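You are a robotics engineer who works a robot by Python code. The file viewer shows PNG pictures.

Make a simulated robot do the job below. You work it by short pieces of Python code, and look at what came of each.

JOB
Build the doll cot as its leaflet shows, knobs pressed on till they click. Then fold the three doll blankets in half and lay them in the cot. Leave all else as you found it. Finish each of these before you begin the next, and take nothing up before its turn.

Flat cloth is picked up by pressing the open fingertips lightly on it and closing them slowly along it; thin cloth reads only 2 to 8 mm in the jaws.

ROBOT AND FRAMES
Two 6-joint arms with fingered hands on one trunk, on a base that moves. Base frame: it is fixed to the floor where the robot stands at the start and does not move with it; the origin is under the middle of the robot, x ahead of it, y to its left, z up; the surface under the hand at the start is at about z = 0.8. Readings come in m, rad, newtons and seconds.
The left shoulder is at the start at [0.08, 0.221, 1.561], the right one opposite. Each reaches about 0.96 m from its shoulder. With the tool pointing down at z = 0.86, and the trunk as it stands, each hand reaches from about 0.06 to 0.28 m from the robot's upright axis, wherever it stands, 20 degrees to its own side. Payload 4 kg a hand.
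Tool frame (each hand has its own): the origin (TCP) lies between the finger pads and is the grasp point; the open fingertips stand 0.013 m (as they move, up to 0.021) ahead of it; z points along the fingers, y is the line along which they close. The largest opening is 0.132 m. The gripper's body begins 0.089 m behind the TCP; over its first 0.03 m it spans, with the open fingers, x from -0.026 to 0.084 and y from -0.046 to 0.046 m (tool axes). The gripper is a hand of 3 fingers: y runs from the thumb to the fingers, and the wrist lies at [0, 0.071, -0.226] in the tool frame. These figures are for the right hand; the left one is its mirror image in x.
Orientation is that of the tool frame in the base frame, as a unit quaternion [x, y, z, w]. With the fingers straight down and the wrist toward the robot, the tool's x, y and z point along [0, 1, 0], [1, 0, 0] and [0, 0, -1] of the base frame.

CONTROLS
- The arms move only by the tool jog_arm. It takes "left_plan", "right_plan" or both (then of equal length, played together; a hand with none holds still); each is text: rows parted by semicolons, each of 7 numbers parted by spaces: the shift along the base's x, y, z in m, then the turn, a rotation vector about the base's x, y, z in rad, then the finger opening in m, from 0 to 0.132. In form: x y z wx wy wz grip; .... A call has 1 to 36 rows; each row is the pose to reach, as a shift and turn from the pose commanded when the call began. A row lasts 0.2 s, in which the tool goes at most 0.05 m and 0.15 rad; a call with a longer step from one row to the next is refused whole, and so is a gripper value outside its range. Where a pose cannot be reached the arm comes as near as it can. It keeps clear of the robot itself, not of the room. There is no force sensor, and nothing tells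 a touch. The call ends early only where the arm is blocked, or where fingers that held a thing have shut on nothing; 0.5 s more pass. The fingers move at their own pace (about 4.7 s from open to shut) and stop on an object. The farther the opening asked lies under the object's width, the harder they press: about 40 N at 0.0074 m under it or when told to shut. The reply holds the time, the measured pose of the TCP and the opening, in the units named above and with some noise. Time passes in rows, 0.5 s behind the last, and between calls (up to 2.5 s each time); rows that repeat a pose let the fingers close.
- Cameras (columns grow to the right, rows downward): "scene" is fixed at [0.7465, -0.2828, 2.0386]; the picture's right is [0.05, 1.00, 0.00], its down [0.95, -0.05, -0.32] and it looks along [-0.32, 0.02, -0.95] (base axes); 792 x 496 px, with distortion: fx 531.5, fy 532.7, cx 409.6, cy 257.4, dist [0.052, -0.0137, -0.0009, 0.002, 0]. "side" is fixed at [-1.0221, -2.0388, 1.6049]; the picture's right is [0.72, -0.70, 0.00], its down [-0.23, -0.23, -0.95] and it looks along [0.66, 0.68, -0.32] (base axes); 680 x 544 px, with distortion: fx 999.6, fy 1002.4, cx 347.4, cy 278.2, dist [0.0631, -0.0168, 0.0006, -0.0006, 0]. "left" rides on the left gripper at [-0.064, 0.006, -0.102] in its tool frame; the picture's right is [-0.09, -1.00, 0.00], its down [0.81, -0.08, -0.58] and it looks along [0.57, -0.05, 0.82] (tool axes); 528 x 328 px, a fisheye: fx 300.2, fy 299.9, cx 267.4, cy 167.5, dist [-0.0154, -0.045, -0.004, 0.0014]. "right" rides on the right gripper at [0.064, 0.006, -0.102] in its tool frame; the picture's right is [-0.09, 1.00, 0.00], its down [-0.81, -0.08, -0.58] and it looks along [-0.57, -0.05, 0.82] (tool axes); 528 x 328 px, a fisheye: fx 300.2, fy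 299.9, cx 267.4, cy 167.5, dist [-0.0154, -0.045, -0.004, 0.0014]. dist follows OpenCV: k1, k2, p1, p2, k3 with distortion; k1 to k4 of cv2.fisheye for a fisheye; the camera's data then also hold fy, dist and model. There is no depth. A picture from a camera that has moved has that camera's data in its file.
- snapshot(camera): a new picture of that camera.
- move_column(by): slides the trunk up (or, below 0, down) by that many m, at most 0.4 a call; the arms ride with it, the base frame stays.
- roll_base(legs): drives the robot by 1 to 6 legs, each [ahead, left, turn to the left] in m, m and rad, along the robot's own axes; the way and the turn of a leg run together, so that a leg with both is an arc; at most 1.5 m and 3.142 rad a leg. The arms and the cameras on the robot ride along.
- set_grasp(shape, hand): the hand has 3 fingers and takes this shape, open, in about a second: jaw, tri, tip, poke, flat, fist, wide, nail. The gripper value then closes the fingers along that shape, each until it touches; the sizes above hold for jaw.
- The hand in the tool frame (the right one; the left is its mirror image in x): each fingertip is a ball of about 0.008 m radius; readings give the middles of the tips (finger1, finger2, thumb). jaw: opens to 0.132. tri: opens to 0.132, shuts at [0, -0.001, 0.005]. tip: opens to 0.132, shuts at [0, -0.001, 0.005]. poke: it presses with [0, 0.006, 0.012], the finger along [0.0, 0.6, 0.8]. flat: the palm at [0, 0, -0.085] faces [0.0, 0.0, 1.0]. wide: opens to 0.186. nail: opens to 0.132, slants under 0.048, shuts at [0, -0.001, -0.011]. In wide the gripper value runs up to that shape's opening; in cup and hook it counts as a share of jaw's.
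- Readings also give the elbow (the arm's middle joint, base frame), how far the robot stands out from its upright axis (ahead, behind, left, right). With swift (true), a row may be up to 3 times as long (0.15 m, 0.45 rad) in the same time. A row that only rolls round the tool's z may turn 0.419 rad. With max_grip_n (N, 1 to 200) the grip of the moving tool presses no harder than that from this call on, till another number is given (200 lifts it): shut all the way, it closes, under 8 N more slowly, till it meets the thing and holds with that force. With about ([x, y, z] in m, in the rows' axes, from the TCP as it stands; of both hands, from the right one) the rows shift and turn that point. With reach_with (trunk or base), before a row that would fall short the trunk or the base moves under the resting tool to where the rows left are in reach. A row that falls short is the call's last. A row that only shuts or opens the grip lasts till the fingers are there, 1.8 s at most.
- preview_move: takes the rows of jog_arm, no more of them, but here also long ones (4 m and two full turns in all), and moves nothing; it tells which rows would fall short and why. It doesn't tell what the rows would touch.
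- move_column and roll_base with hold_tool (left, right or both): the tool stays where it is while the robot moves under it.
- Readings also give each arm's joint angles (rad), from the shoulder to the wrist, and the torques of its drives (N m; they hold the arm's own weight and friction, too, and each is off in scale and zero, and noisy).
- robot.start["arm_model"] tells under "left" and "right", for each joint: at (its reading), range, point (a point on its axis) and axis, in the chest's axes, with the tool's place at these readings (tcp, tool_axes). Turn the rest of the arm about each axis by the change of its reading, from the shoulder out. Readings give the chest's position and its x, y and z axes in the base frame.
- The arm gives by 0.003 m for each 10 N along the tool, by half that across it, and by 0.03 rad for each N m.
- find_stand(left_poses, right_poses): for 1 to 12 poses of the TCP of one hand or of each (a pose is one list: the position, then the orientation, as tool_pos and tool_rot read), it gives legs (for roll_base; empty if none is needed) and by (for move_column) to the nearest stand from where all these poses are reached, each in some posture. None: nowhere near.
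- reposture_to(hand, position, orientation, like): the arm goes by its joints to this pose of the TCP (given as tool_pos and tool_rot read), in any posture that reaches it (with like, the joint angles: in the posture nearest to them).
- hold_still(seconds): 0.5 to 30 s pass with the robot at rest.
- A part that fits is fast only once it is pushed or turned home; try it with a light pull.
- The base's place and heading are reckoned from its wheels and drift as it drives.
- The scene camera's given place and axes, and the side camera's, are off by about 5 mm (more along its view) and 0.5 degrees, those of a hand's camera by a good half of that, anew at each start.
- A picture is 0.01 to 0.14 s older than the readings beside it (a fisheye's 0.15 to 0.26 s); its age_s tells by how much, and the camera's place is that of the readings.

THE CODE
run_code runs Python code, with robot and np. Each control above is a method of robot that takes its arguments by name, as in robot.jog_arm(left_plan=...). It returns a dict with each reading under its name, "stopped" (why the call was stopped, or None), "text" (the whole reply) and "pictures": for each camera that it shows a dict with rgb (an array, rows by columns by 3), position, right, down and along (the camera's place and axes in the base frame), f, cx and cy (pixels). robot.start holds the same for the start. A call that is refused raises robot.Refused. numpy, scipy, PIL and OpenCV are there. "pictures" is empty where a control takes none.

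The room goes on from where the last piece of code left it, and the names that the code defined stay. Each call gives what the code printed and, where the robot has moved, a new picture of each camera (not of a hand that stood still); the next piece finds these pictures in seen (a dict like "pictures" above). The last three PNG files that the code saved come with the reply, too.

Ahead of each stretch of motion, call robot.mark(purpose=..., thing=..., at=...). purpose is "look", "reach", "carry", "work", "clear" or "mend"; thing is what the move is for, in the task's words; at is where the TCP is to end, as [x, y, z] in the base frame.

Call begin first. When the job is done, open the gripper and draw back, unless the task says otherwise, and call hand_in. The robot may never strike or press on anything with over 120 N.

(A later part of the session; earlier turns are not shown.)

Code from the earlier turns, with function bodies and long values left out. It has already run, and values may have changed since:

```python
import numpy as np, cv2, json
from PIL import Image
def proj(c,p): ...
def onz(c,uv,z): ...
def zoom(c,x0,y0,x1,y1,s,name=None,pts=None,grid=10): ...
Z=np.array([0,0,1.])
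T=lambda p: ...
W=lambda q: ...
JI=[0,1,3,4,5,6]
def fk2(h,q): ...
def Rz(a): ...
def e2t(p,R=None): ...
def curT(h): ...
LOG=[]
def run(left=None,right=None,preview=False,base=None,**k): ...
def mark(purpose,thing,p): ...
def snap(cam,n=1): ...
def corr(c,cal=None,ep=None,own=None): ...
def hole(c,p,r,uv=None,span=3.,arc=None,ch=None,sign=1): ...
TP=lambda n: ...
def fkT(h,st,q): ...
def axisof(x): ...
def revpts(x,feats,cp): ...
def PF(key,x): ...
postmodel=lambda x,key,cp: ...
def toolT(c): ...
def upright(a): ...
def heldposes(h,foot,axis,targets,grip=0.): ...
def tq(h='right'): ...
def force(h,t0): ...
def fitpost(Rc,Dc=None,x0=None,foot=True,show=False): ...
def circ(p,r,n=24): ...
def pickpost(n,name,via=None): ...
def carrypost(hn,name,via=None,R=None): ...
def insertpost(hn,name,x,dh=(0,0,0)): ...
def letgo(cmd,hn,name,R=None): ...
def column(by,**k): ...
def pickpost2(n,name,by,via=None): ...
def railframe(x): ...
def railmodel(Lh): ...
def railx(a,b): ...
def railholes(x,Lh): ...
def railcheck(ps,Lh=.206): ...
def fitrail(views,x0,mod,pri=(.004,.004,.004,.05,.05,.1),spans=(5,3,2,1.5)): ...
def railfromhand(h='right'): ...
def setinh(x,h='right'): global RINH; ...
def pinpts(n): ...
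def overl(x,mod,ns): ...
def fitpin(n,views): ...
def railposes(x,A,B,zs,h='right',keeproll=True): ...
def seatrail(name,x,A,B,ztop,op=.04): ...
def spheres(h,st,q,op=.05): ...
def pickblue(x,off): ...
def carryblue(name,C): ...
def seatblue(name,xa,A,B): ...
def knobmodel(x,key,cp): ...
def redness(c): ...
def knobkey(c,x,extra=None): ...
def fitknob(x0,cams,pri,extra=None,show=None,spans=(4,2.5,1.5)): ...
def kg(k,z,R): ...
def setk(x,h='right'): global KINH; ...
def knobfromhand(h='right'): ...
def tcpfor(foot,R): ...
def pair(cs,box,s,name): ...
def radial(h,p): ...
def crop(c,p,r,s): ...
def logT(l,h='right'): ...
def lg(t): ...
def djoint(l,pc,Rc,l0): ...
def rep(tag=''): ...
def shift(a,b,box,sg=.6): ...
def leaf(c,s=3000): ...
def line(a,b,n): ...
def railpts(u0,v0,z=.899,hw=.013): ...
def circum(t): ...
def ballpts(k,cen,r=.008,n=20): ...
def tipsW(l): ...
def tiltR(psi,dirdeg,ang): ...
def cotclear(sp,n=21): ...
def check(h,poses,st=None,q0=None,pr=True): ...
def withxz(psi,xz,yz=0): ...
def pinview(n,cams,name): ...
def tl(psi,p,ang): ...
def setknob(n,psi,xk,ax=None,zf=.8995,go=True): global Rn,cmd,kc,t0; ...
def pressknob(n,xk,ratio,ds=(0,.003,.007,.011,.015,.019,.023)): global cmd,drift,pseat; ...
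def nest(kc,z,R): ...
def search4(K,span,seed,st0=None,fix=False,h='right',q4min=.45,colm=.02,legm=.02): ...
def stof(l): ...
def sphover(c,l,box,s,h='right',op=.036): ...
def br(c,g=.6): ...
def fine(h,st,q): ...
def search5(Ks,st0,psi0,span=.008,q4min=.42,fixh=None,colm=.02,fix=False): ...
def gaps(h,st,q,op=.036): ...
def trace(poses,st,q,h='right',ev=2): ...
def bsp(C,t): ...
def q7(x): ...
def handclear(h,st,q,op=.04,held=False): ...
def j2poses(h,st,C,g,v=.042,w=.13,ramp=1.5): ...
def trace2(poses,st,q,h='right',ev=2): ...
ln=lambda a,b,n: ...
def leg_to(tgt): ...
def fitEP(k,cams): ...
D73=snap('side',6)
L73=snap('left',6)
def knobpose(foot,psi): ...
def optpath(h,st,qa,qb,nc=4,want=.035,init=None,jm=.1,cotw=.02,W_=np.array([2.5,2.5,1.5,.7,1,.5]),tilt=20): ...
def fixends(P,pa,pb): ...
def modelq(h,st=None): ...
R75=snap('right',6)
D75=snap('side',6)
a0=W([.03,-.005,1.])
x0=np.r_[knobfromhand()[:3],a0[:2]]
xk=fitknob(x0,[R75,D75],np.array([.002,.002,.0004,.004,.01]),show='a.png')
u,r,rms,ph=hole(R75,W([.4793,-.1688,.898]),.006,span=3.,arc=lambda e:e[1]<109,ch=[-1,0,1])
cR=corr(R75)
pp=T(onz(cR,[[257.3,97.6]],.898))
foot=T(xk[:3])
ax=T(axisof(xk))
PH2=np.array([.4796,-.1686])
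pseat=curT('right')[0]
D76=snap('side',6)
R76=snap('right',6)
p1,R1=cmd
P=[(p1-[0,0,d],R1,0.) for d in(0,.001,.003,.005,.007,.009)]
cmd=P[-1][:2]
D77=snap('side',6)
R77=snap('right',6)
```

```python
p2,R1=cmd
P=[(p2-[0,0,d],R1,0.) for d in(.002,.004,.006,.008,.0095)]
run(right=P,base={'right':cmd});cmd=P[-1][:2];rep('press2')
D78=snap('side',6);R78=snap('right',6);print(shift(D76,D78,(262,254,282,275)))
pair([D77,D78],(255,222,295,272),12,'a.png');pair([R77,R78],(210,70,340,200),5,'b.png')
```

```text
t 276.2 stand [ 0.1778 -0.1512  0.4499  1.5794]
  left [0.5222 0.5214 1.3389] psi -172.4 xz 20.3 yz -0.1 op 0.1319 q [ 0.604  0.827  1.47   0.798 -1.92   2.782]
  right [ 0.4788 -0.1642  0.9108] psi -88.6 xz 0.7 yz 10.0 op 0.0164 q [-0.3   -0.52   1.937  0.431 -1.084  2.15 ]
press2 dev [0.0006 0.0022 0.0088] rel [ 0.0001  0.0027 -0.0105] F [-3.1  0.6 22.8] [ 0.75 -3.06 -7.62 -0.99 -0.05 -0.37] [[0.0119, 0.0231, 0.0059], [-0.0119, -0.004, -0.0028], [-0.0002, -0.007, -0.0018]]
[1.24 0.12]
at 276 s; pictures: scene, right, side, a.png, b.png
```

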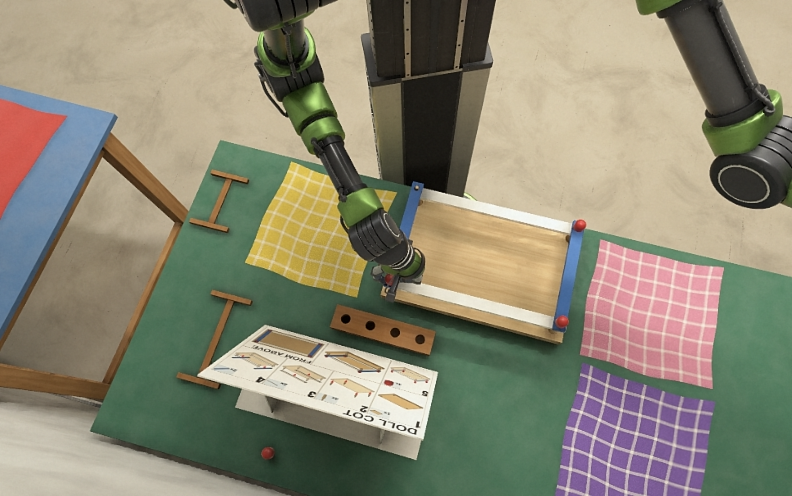

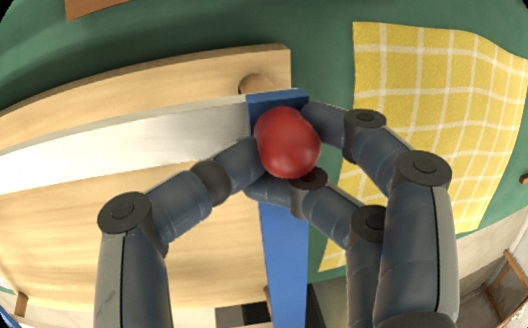

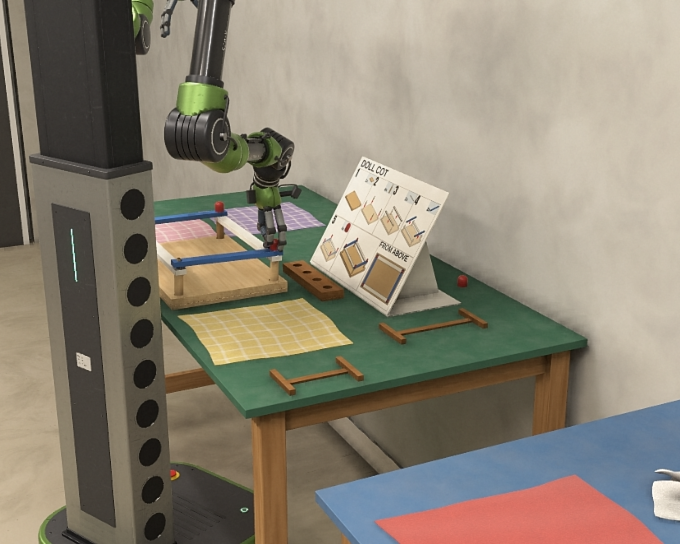

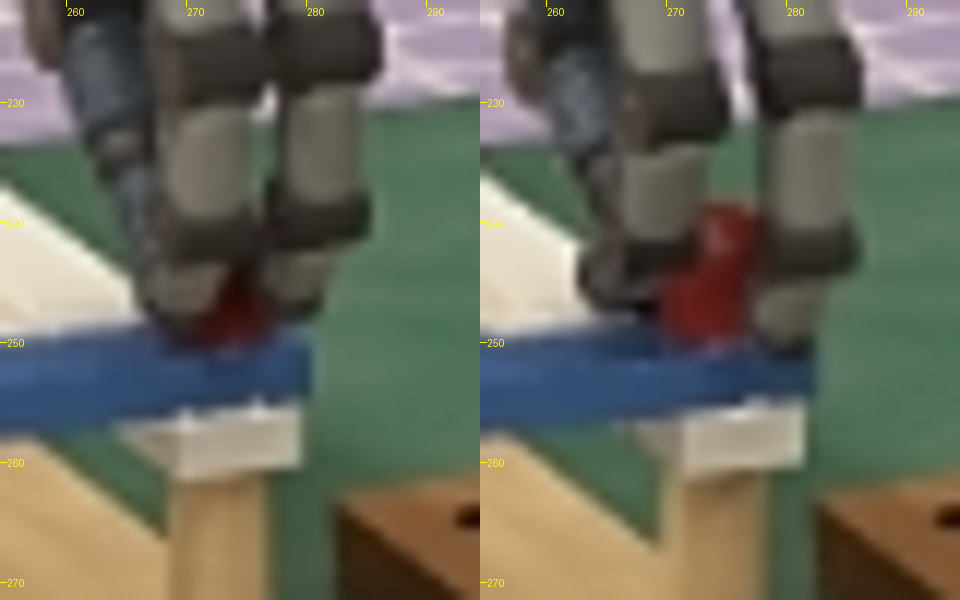

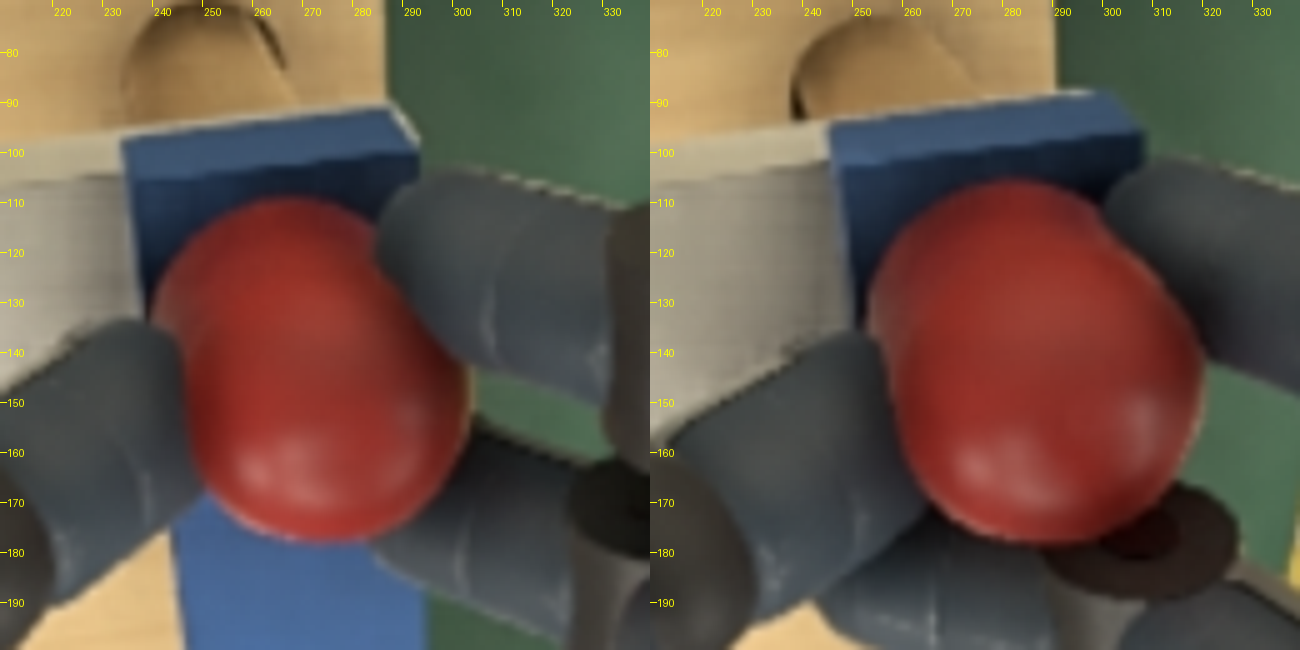

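```python
p2,R1=cmd;pc=curT('right')[0]
mark('mend','knob',[p2[0],p2[1],.926])
P=[(np.r_[p2[:2],z],R1,0.) for z in(.906,.910,.913)]+[(np.r_[p2[:2],.913],R1,.036)]+[(np.r_[p2[:2],z],R1,.036) for z in(.919,.926)]
run(right=P,base={'right':cmd});cmd=P[-1][:2];rep('off')
D79=snap('side',8);R79=snap('right',6);S79=snap('scene',6);print(shift(D76,D79,(262,254,282,275)))
pair([D76,D79],(255,222,295,272),12,'a.png');pair([R76,R79],(210,70,340,200),5,'b.png')
xk=fitknob(np.r_[W([.4796,-.1686,.899]),0,0],[R79,D79,S79],np.array([.002,.002,.002,.01,.01]),show='c.png');print(T(xk[:3]).round(4),T(axisof(xk)))
```

```text
t 278.7 stand [ 0.1804 -0.1521  0.4499  1.5792]
  left [0.5235 0.5207 1.3393] psi -172.4 xz 20.2 yz -0.0 op 0.1319 q [ 0.607  0.827  1.471  0.799 -1.922  2.782]
  right [ 0.4786 -0.1668  0.9256] psi -88.3 xz 0.3 yz 9.7 op 0.0353 q [-0.288 -0.538  1.991  0.436 -1.126  2.152]
off dev [ 0.0004 -0.0004 -0.0004] rel [-0.0001  0.0001  0.0043] F [ 0.3  0.9 -4.5] [ 0.13  1.2   1.17  0.01 -0.15  0.01] [[0.0115, 0.0251, 0.0051], [-0.0116, 0.0268, 0.0049], [-0.0001, -0.0288, 0.0044]]
[0.27 0.06]
fit [ 0.403  -0.3115  0.9002 -0.04    0.0175] sd [0.0001 0.0001 0.0003 0.0161 0.0089] med res 0.44 128
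[ 0.4797 -0.1711  0.9002] [-0.0434  0.0042  0.999 ]
at 279 s; pictures: scene, right, side, a.png, b.png, c.png
```

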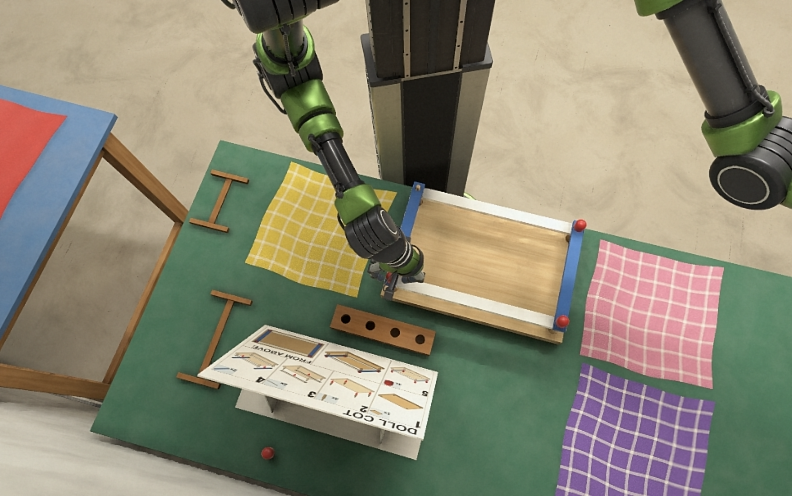

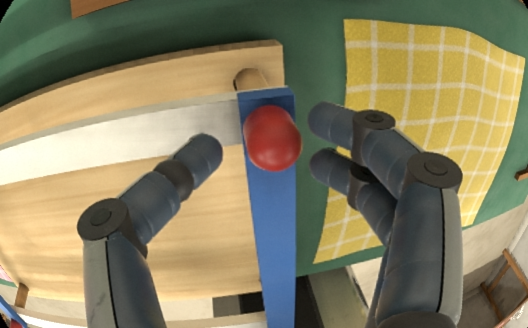

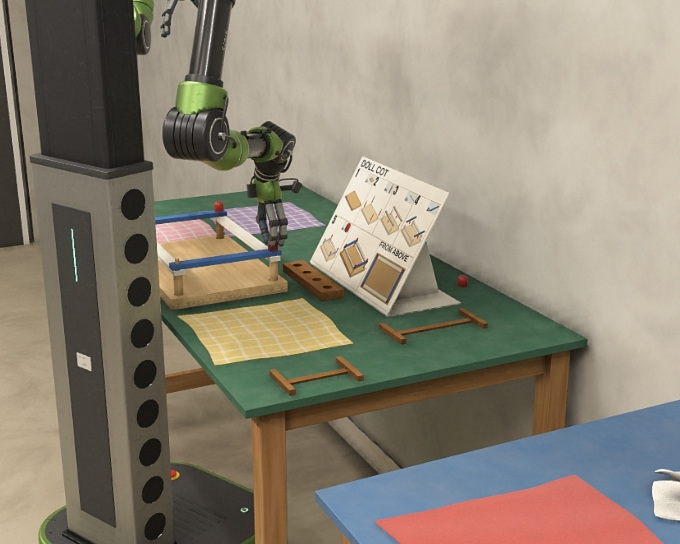

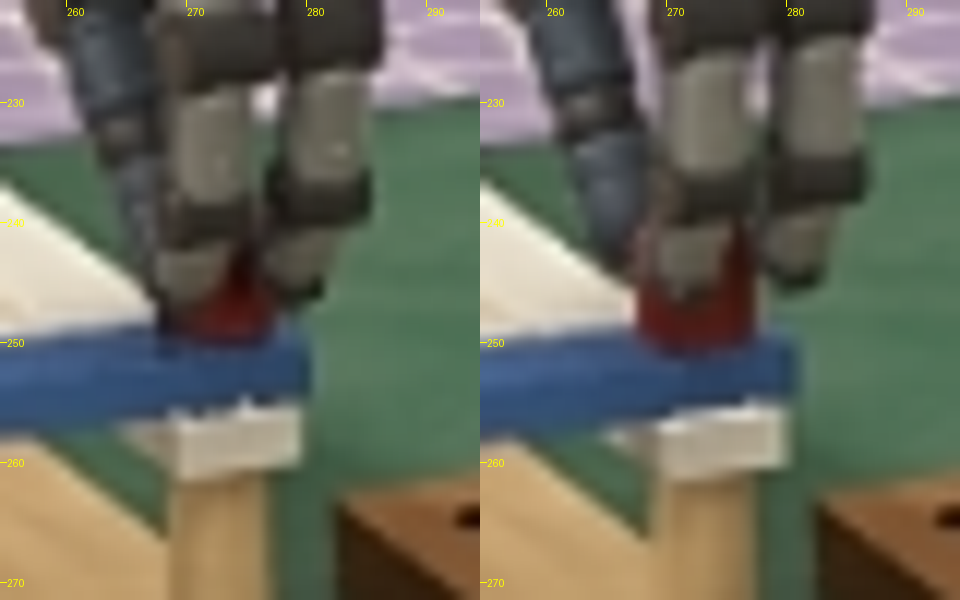

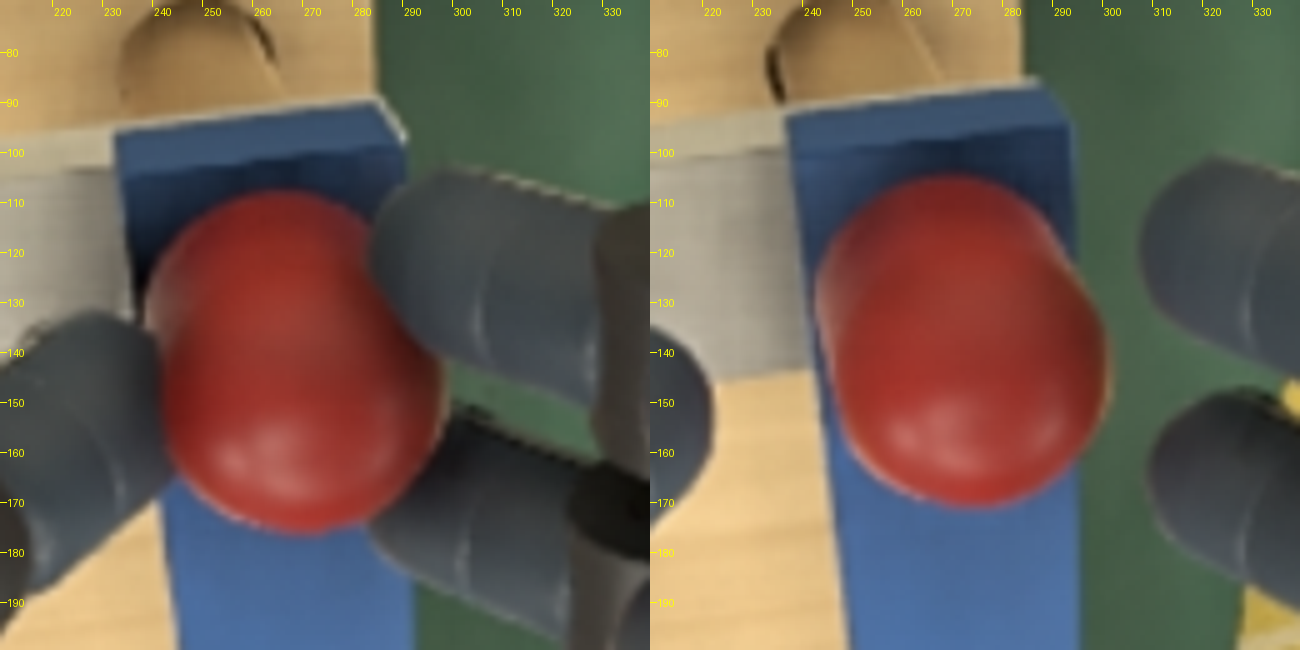

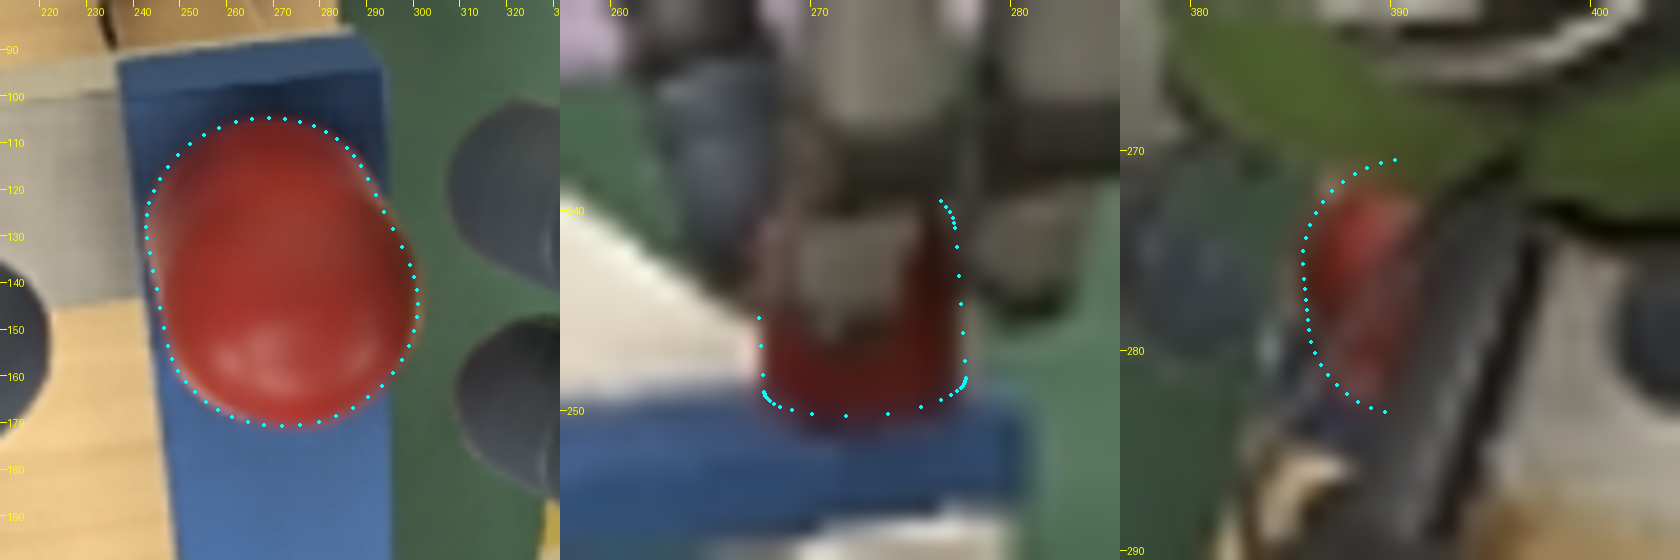

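```python
for l in LOG:
    if 225<l['time_s']<247 or l['time_s']>272: print(l['time_s'],np.round(l['right_tool_pos'],4),l['right_opening'],np.round(np.array(l['right_joint torques'])[JI],1),l['right_fingertips'])
xk=fitknob(np.r_[W([.4796,-.171,.899]),0,0],[R79,D79,S79],np.array([.002,.002,.002,.002,.002]));print(T(xk[:3]).round(4),T(axisof(xk)))
for nm,k in(('H3',(.248,.2106)),('H4',(.479,.2107))):
    x=fitknob(np.r_[W([k[0],k[1],.898]),0,0],[D79,S79],np.array([.002,.002,.002,.002,.002]));print(nm,T(x[:3]).round(4))
x=fitknob(np.r_[W([.4796,-.171,.899]),0,0],[D79,S79],np.array([.002,.002,.002,.002,.002]));print('H2',T(x[:3]).round(4))
```

```text
225.9 [0.524  0.0516 0.9422] 0.0176 [-1.5 23.3  6.3 -0.   0.2 -0.1] [[0.0122, 0.0141, 0.0049], [-0.0121, 0.0148, 0.0053], [0.0004, -0.0169, 0.0037]]
230.6 [0.5254 0.0546 0.9401] 0.0083 [-1.  19.   4.  -0.2 -0.1 -0.1] [[0.0124, 0.0095, 0.0051], [-0.0126, 0.0118, 0.0052], [-0.0003, -0.0129, 0.0039]]
232.9 [0.5258 0.057  0.925 ] 0.0068 [ 1.8 -1.9 -7.  -1.8 -3.7  0.1] [[0.0119, -0.0022, -0.0014], [-0.0122, -0.0031, -0.0016], [-0.0002, -0.0093, 0.0025]]
235.5 [0.5242 0.0503 0.9461] 0.0322 [-0.9 22.4  7.1  0.1  0.3 -0.2] [[0.0116, 0.025, 0.0053], [-0.0121, 0.0248, 0.0056], [0.0004, -0.0258, 0.0049]]
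237.4 [0.5223 0.0519 0.9241] 0.0139 [-1.5 22.   6.6  0.1  0.3 -0. ] [[0.012, 0.0154, 0.0049], [-0.0121, 0.0152, 0.0051], [0.0004, -0.0178, 0.0046]]
239.1 [0.5216 0.0516 0.9226] 0.0153 [-1.  19.6  4.7 -0.1 -0.  -0. ] [[0.012, 0.0154, 0.0049], [-0.0115, 0.0124, 0.0053], [-0.0002, -0.0141, 0.0033]]
240.6 [0.5219 0.0534 0.9185] 0.0167 [-1.2  3.8 -5.  -0.4 -1.2  0.1] [[0.0122, 0.0161, 0.0047], [-0.0114, 0.0139, 0.0045], [0.0006, -0.0132, 0.0014]]
242.8 [0.5224 0.0535 0.9238] 0.0157 [-0.6 25.9  8.4 -0.2  0.4 -0.1] [[0.0121, 0.0171, 0.0062], [-0.0117, 0.0132, 0.0047], [-0.0002, -0.0115, 0.0006]]
246.0 [0.5235 0.054  0.9647] 0.0383 [-0.9 24.2  6.6  0.   0.2 -0.1] [[0.012, 0.027, 0.0044], [-0.0119, 0.0271, 0.0051], [0.0003, -0.0278, 0.0038]]
273.1 [ 0.4077 -0.3076  0.9213] 0.0166 [-1.5 -1.9  5.8 -0.   0.1 -0. ] [[0.0117, 0.0154, 0.0048], [-0.012, 0.0147, 0.0053], [-0.0001, -0.0171, 0.0039]]
274.6 [ 0.4076 -0.3068  0.918 ] 0.0176 [-1.5 -2.9  0.8 -0.3  0.3 -0.1] [[0.0121, 0.0165, 0.0049], [-0.012, 0.0141, 0.0042], [-0.0001, -0.013, 0.001]]
276.2 [ 0.4086 -0.3051  0.9108] 0.0164 [-0.8 -5.  -1.8 -1.   0.1 -0.4] [[0.0119, 0.0231, 0.0059], [-0.0119, -0.004, -0.0028], [-0.0002, -0.007, -0.0018]]
278.7 [ 0.4076 -0.3075  0.9256] 0.0353 [-1.4 -0.7  7.   0.  -0.  -0. ] [[0.0115, 0.0251, 0.0051], [-0.0116, 0.0268, 0.0049], [-0.0001, -0.0288, 0.0044]]
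fit [ 0.4029 -0.3113  0.9008 -0.0004  0.0005] sd [0.0001 0.0001 0.0002 0.0021 0.0021] med res 0.43 128
[ 0.4796 -0.171   0.9008] [-0.0005  0.0004  1.    ]
fit [ 0.3015  0.1234  0.8975  0.     -0.0001] sd [0.0008 0.0007 0.0019 0.002  0.002 ] med res 0.21 63
H3 [0.2484 0.2109 0.8975]
fit [ 0.5204  0.0517  0.8994 -0.0001 -0.0001] sd [0.0002 0.0002 0.0003 0.002  0.002 ] med res 0.2 121
H4 [0.4787 0.2106 0.8994]
fit [ 0.4028 -0.3112  0.8993  0.     -0.    ] sd [0.0003 0.0003 0.0004 0.002  0.002 ] med res 0.39 70
H2 [ 0.4795 -0.171   0.8993]
at 279 s; pictures: none, as the robot has not moved
```

```python
RG2=withxz(-89,0,7.5);pg=np.array([.4793,-.1682,.9238])
mark('mend','knob',pg)
P=[(pg,RG2,.030),(pg,RG2,0.),(pg,RG2,0.)]
run(right=P,max_grip_n=15);cmd=P[-1][:2];pseat=curT('right')[0];t0=tq();rep('grip')
D80=snap('side',8);R80=snap('right',6);pair([R76,R80],(210,70,340,200),5,'b.png')
```

```text
t 280.5 stand [ 0.1804 -0.1521  0.4498  1.5791]
  left [0.5235 0.5207 1.3393] psi -172.4 xz 20.2 yz -0.0 op 0.1319 q [ 0.607  0.827  1.471  0.799 -1.922  2.782]
  right [ 0.4796 -0.1681  0.924 ] psi -88.9 xz 0.3 yz 7.5 op 0.0178 q [-0.241 -0.552  1.99   0.487 -1.108  2.093]
grip dev [0.0003 0.0001 0.0002] rel [0. 0. 0.] F [0. 0. 0.] [0. 0. 0. 0. 0. 0.] [[0.0123, 0.0165, 0.004], [-0.0119, 0.0145, 0.0057], [-0.0002, -0.0161, 0.0029]]
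at 281 s; pictures: scene, right, side, b.png
```

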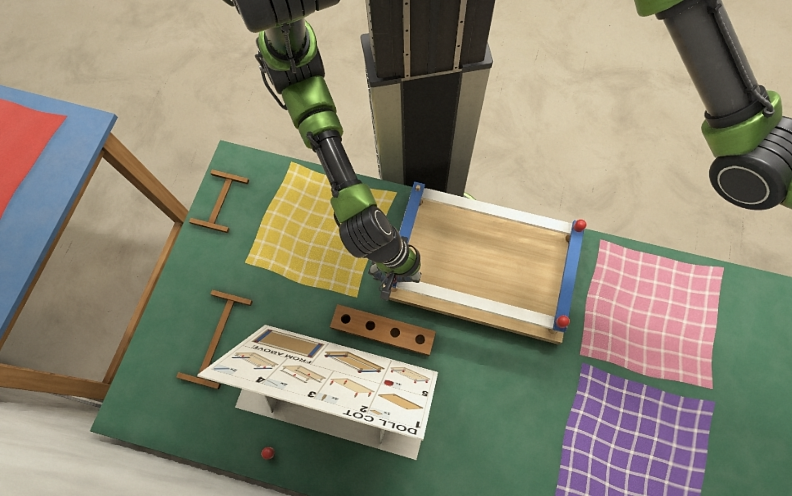

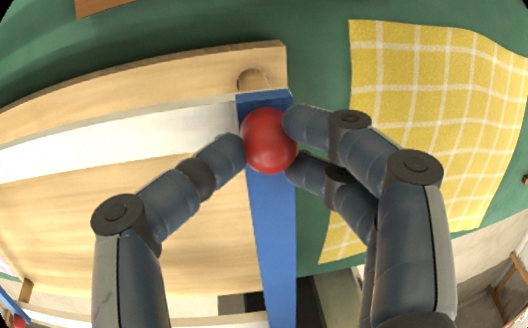

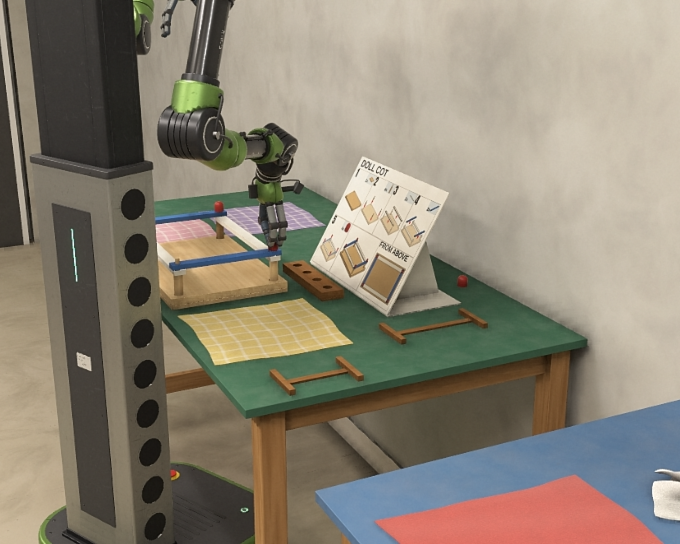

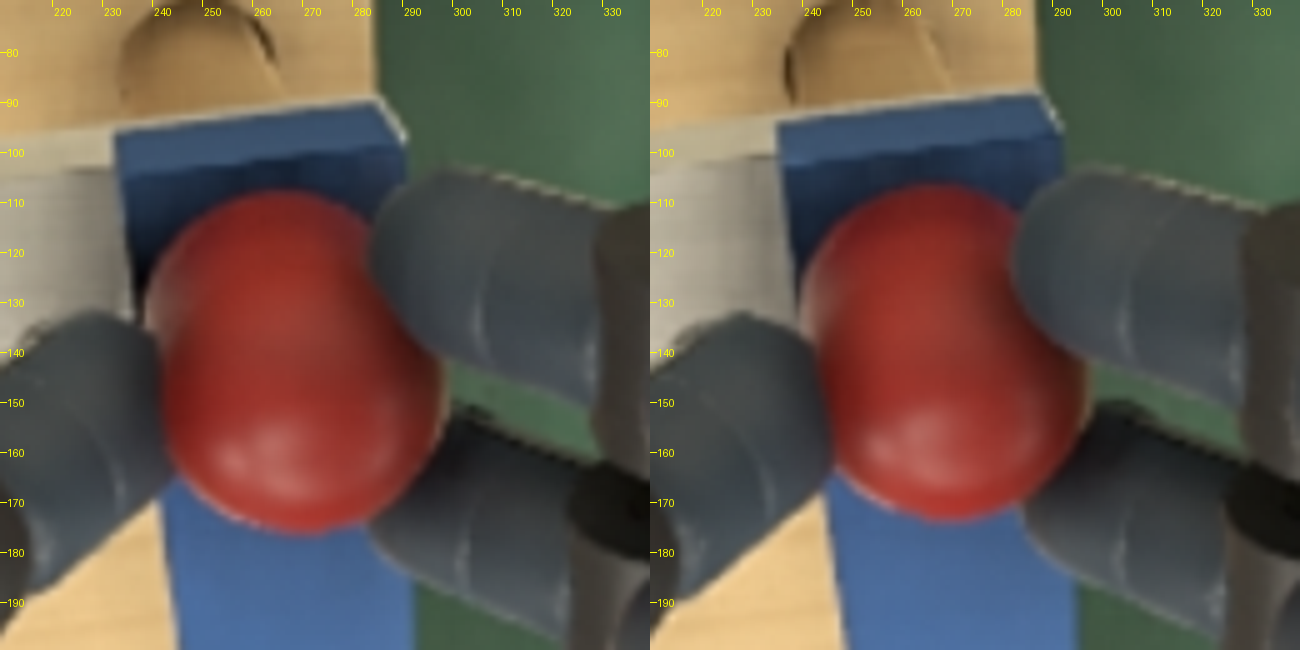

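```python
mark('work','knob',pseat-[0,0,.003])
p1,R1=cmd
P=[(p1-[0,0,d],R1,0.) for d in(0,.001,.004,.007,.010,.0125,.014)]
run(right=P,base={'right':cmd},max_grip_n=40);cmd=P[-1][:2];rep('press')
D81=snap('side',8);R81=snap('right',6);print(shift(D80,D81,(262,254,282,275)))
pair([D80,D81],(255,222,295,272),12,'a.png');pair([R80,R81],(210,70,340,200),5,'b.png')
```

```text
t 282.3 stand [ 0.1779 -0.1522  0.4498  1.5794]
  left [0.5223 0.5207 1.3391] psi -172.3 xz 20.2 yz -0.2 op 0.1319 q [ 0.606  0.827  1.468  0.798 -1.92   2.78 ]
  right [ 0.4806 -0.1657  0.9203] psi -89.0 xz 0.7 yz 7.5 op 0.0191 q [-0.246 -0.541  1.972  0.483 -1.094  2.093]
press dev [0.0013 0.0025 0.0105] rel [ 0.001   0.0023 -0.0037] F [-1.5 -1.4 26.8] [ 0.58 -4.63 -9.04 -0.68 -0.17 -0.18] [[0.0123, 0.0165, 0.004], [-0.012, 0.0156, 0.0036], [0.0, -0.0134, 0.001]]
[-0.01  0.11]
at 282 s; pictures: scene, right, side, a.png, b.png
```

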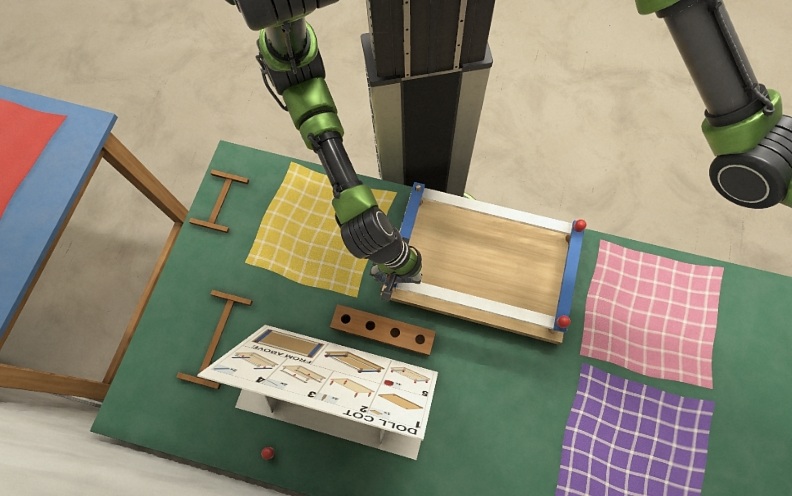

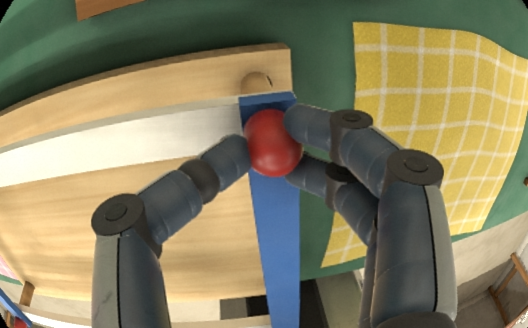

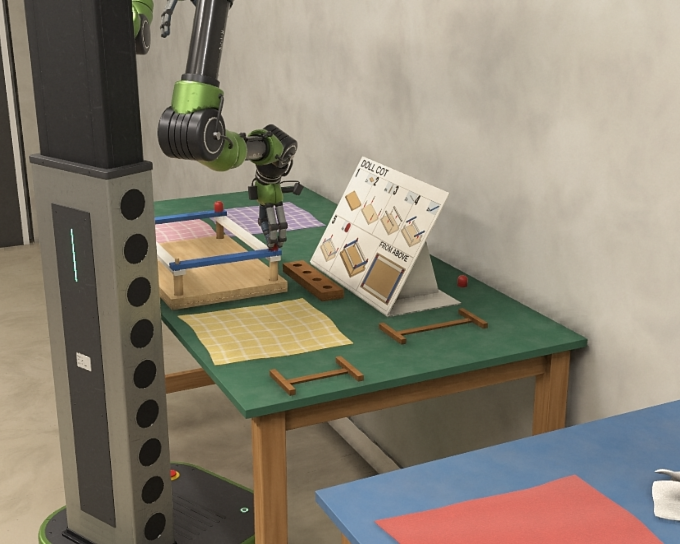

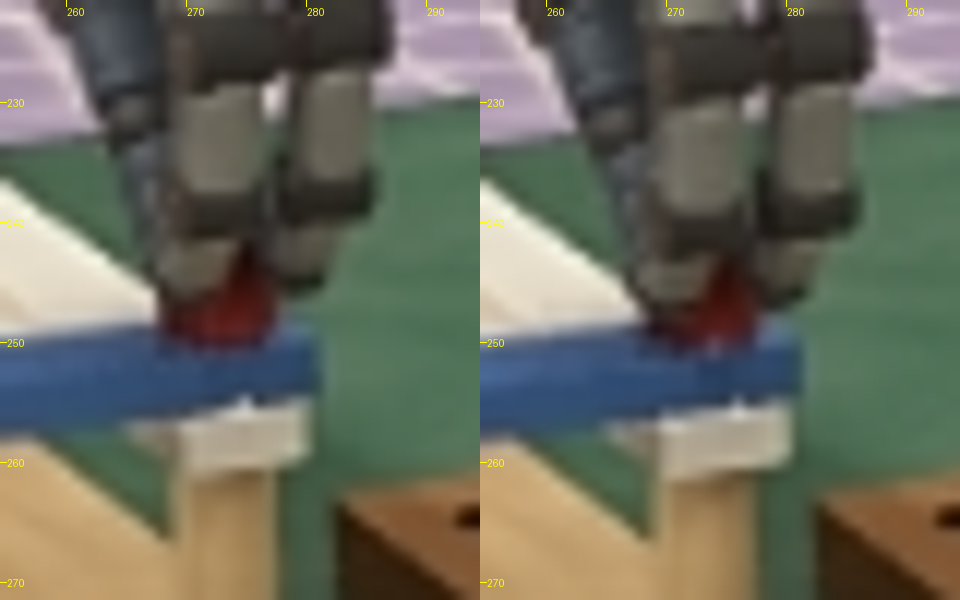

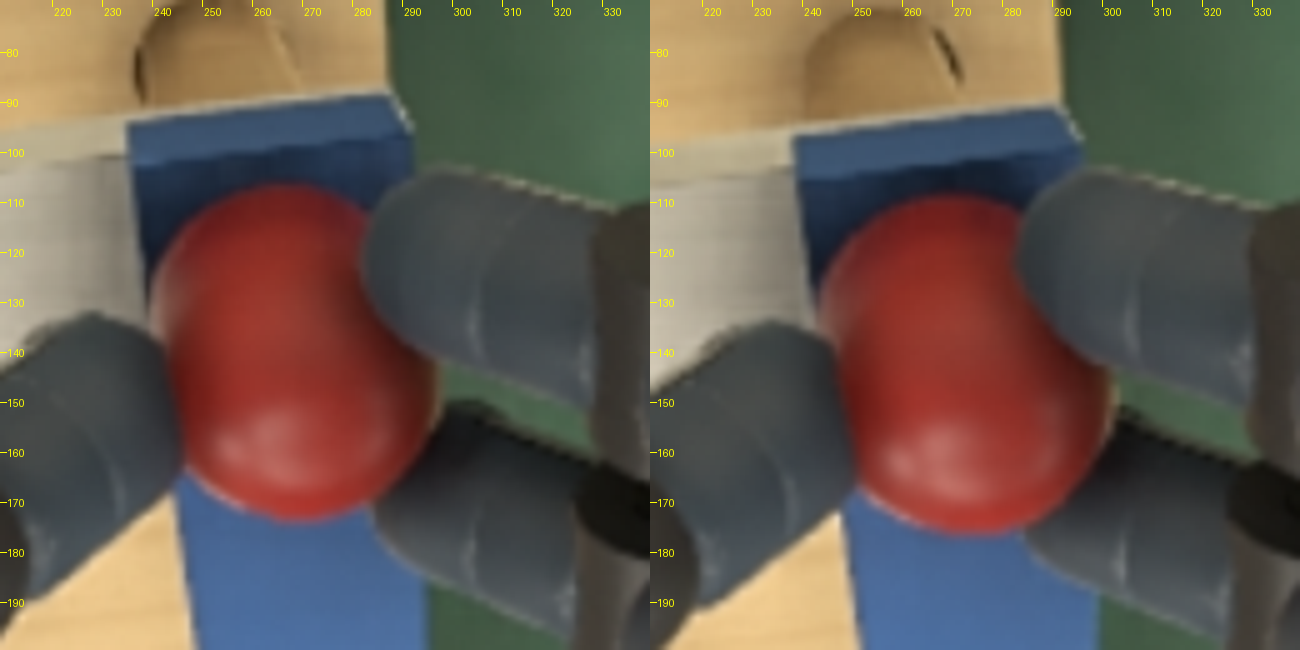

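```python
p2,R1=cmd
P=[(np.r_[p2[:2],z],R1,0.) for z in(.914,.918,.921,.923,.925,.926)]
run(right=P,base={'right':cmd});cmd=P[-1][:2];rep('pull')
D82=snap('side',8);R82=snap('right',6);print('rails',shift(D80,D82,(240,248,262,262)),'white end',shift(D80,D82,(266,254,284,263)),'post',shift(D80,D82,(264,264,282,285)))
pair([D80,D82],(255,222,295,290),12,'a.png');pair([R80,R82],(210,50,340,200),5,'b.png')
```

```text
t 284.0 stand [ 0.1805 -0.152   0.4498  1.5791]
  left [0.5234 0.5208 1.3395] psi -172.4 xz 20.2 yz -0.0 op 0.1319 q [ 0.607  0.827  1.471  0.799 -1.923  2.782]
  right [ 0.4793 -0.1683  0.9264] psi -89.0 xz 0.3 yz 7.6 op 0.0187 q [-0.243 -0.553  1.998  0.483 -1.112  2.098]
pull dev [-0.     -0.0001  0.0004] rel [-0.0003 -0.0002  0.0024] F [ 0.3  0.9 -1.6] [-0.6  -0.54  0.46 -0.13 -0.11  0.04] [[0.0123, 0.0165, 0.004], [-0.012, 0.0156, 0.0036], [0.0, -0.0134, 0.001]]
rails [-0.91 -1.09] white end [ 0.11 -1.6 ] post [-0.06 -0.05]
at 284 s; pictures: scene, right, side, a.png, b.png
```

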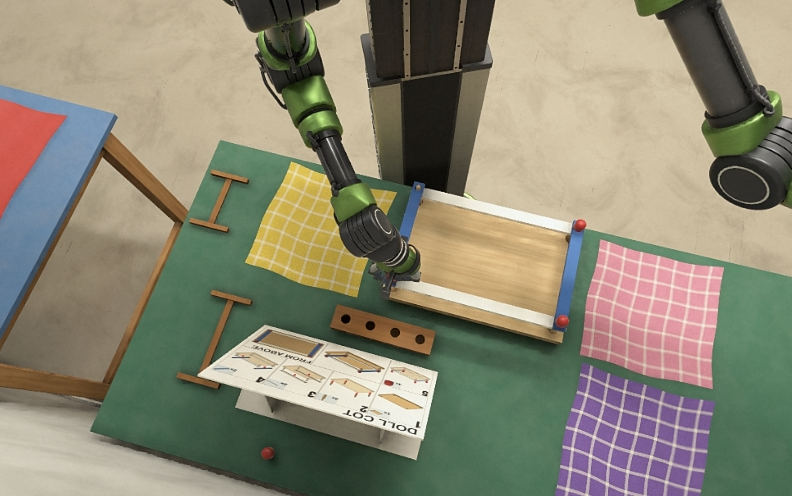

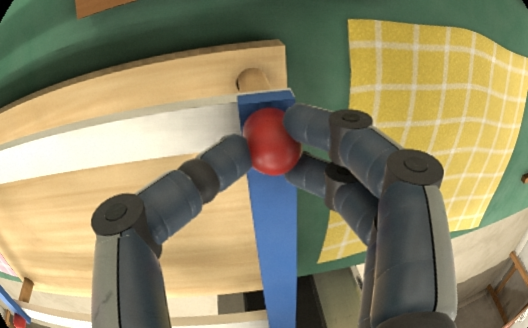

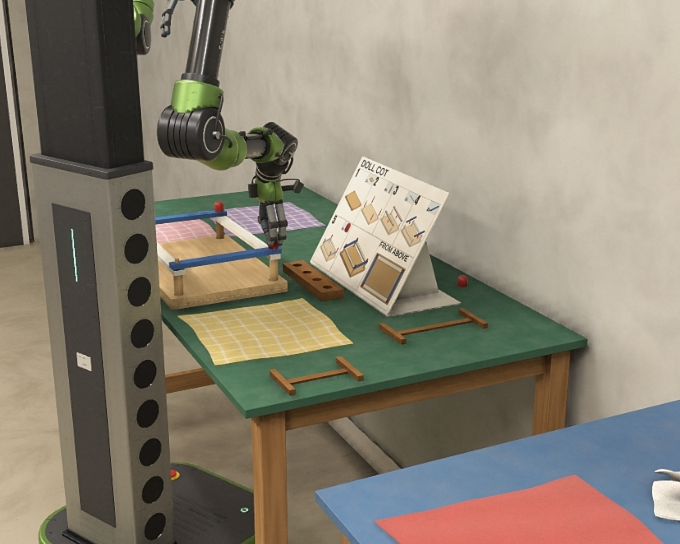

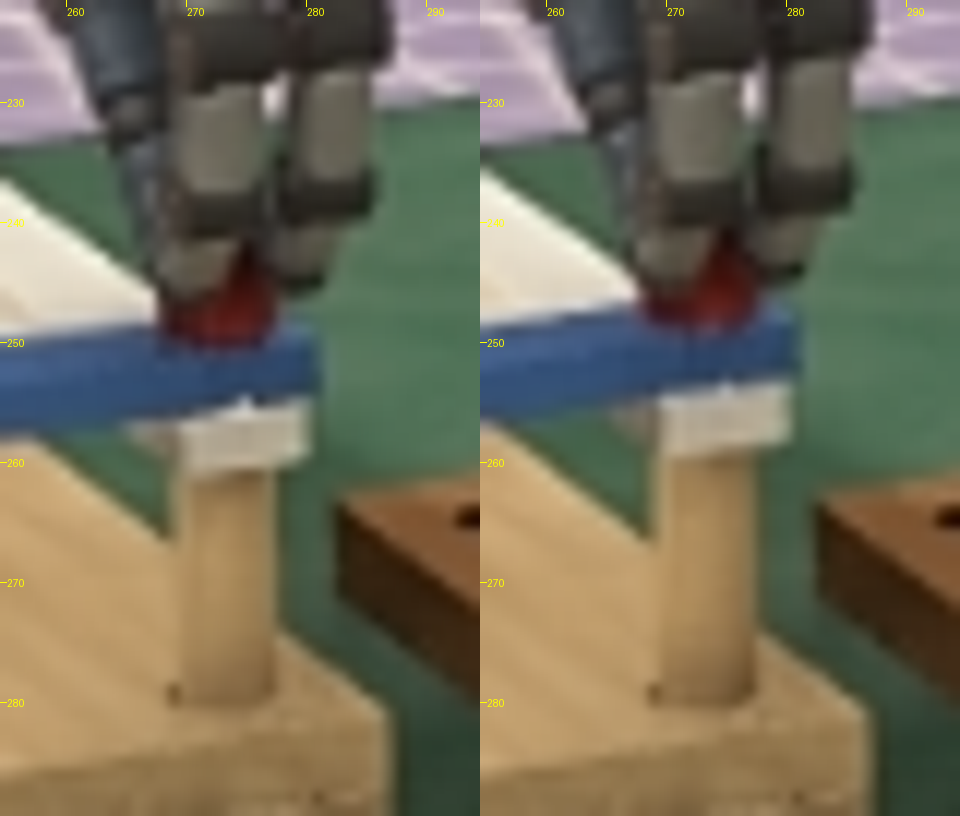

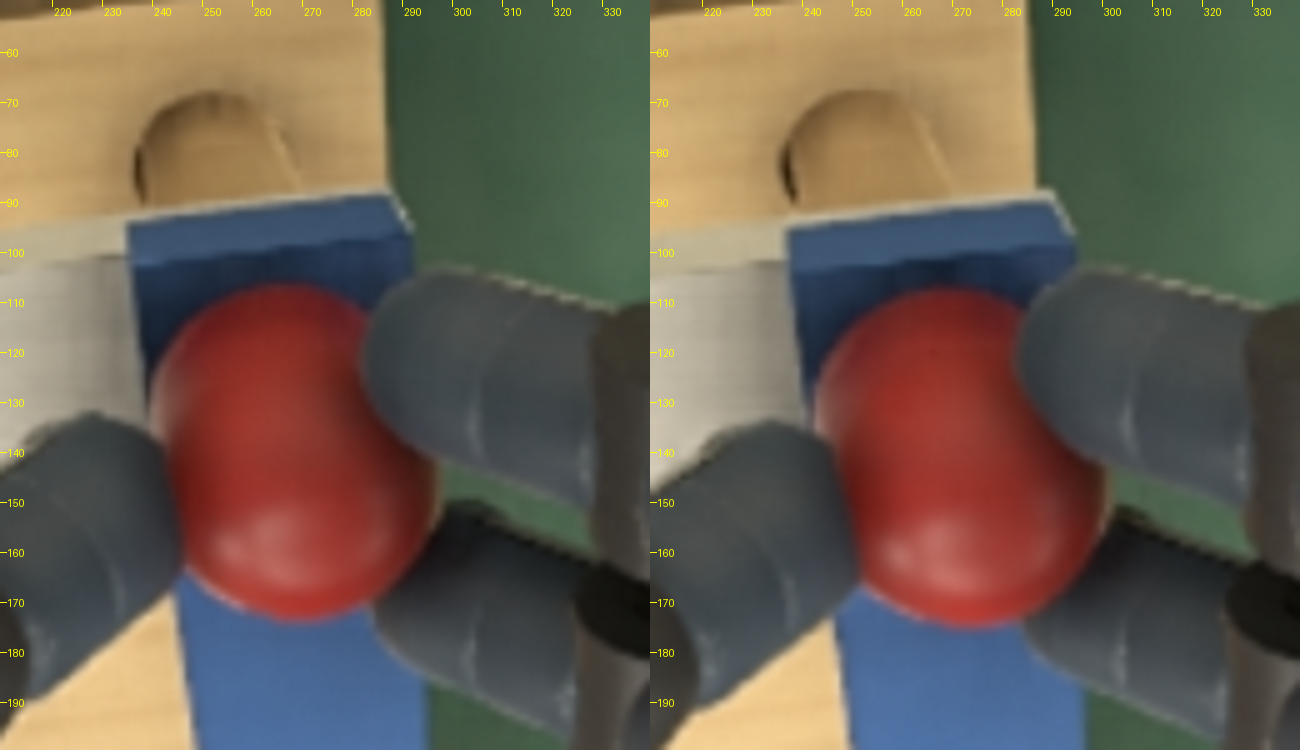

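```python
stK=np.array([.1828,-.152,.4498,1.48]);K3p=np.array([.9003,-.3354,.8215])
for span in(.003,.004,.0046,.0052):
    s3=search5([K3p-[.001,0,0]],stK,5,span=span,colm=0,fix=True,q4min=.34)
```

```text
ok clear 0.0015 [ 0.183 -0.152  0.45 ]
    chest 1.464 psi 5.6 xz -0.0 yz 8.3 [ 0.48  0.8   0.34 -0.07 -1.69 -0.11] leaf 0.026 wall 0.002 rest 0.023
ok clear 0.0091 [ 0.183 -0.152  0.45 ]
    chest 1.476 psi 6.0 xz 0.0 yz 10.2 [ 0.48  0.78  0.34 -0.07 -1.64 -0.12] leaf 0.026 wall 0.009 rest 0.025
ok clear 0.0136 [ 0.183 -0.152  0.45 ]
    chest 1.483 psi 6.3 xz 0.0 yz 11.3 [ 0.48  0.77  0.34 -0.07 -1.61 -0.12] leaf 0.024 wall 0.014 rest 0.026
ok clear 0.0182 [ 0.183 -0.152  0.45 ]
    chest 1.490 psi 6.6 xz 0.0 yz 12.4 [ 0.48  0.76  0.34 -0.07 -1.58 -0.13] leaf 0.021 wall 0.018 rest 0.025
at 284 s; pictures: none, as the robot has not moved
```

```python
l=[l for l in LOG if abs(l['time_s']-260.5)<.2][0];st=stof(l);q=np.array(l['right_joint angles'])
p_,R_,pts,axs=fk2('right',q);Rc=Rz(st[2]);w=Rc@pts[5]+np.array([st[0],st[1],st[3]]);dp=e2t(np.array(l['right_tool_pos']))-fkT('right',st,q)[0];w=w+dp;print(w,dp)
a5=Rc@axs[5];fa=np.cross(a5,Z);fa/=np.linalg.norm(fa);tt=np.linspace(0,2*np.pi,24)
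ring=np.concatenate([w+a5*s+.035*(np.cos(tt)[:,None]*fa+np.sin(tt)[:,None]*Z) for s in(-.04,.04)])
E=W(np.r_[ring,[[u,w[1],w[2]] for u in(.96,.973,.99)]])
def enh(c,lo,hi):
    c=dict(c);c['rgb']=np.clip((c['rgb'].astype(float)-lo)*255/(hi-lo),0,255).astype(np.uint8);return c
cL=enh(corr(L73),40,200);cD=enh(corr(D73),40,200)
o=Image.new('RGB',(1440,720));o.paste(zoom(cL,310,240,370,300,12,pts=proj(cL,E)),(0,0));o.paste(zoom(cD,440,145,500,205,12,pts=proj(cD,E)),(720,0));o.save('a.png')
```

```text
[ 0.9151 -0.2851  1.0701] [ 0.0011 -0.0016 -0.0044]
at 284 s; pictures: a.png
```

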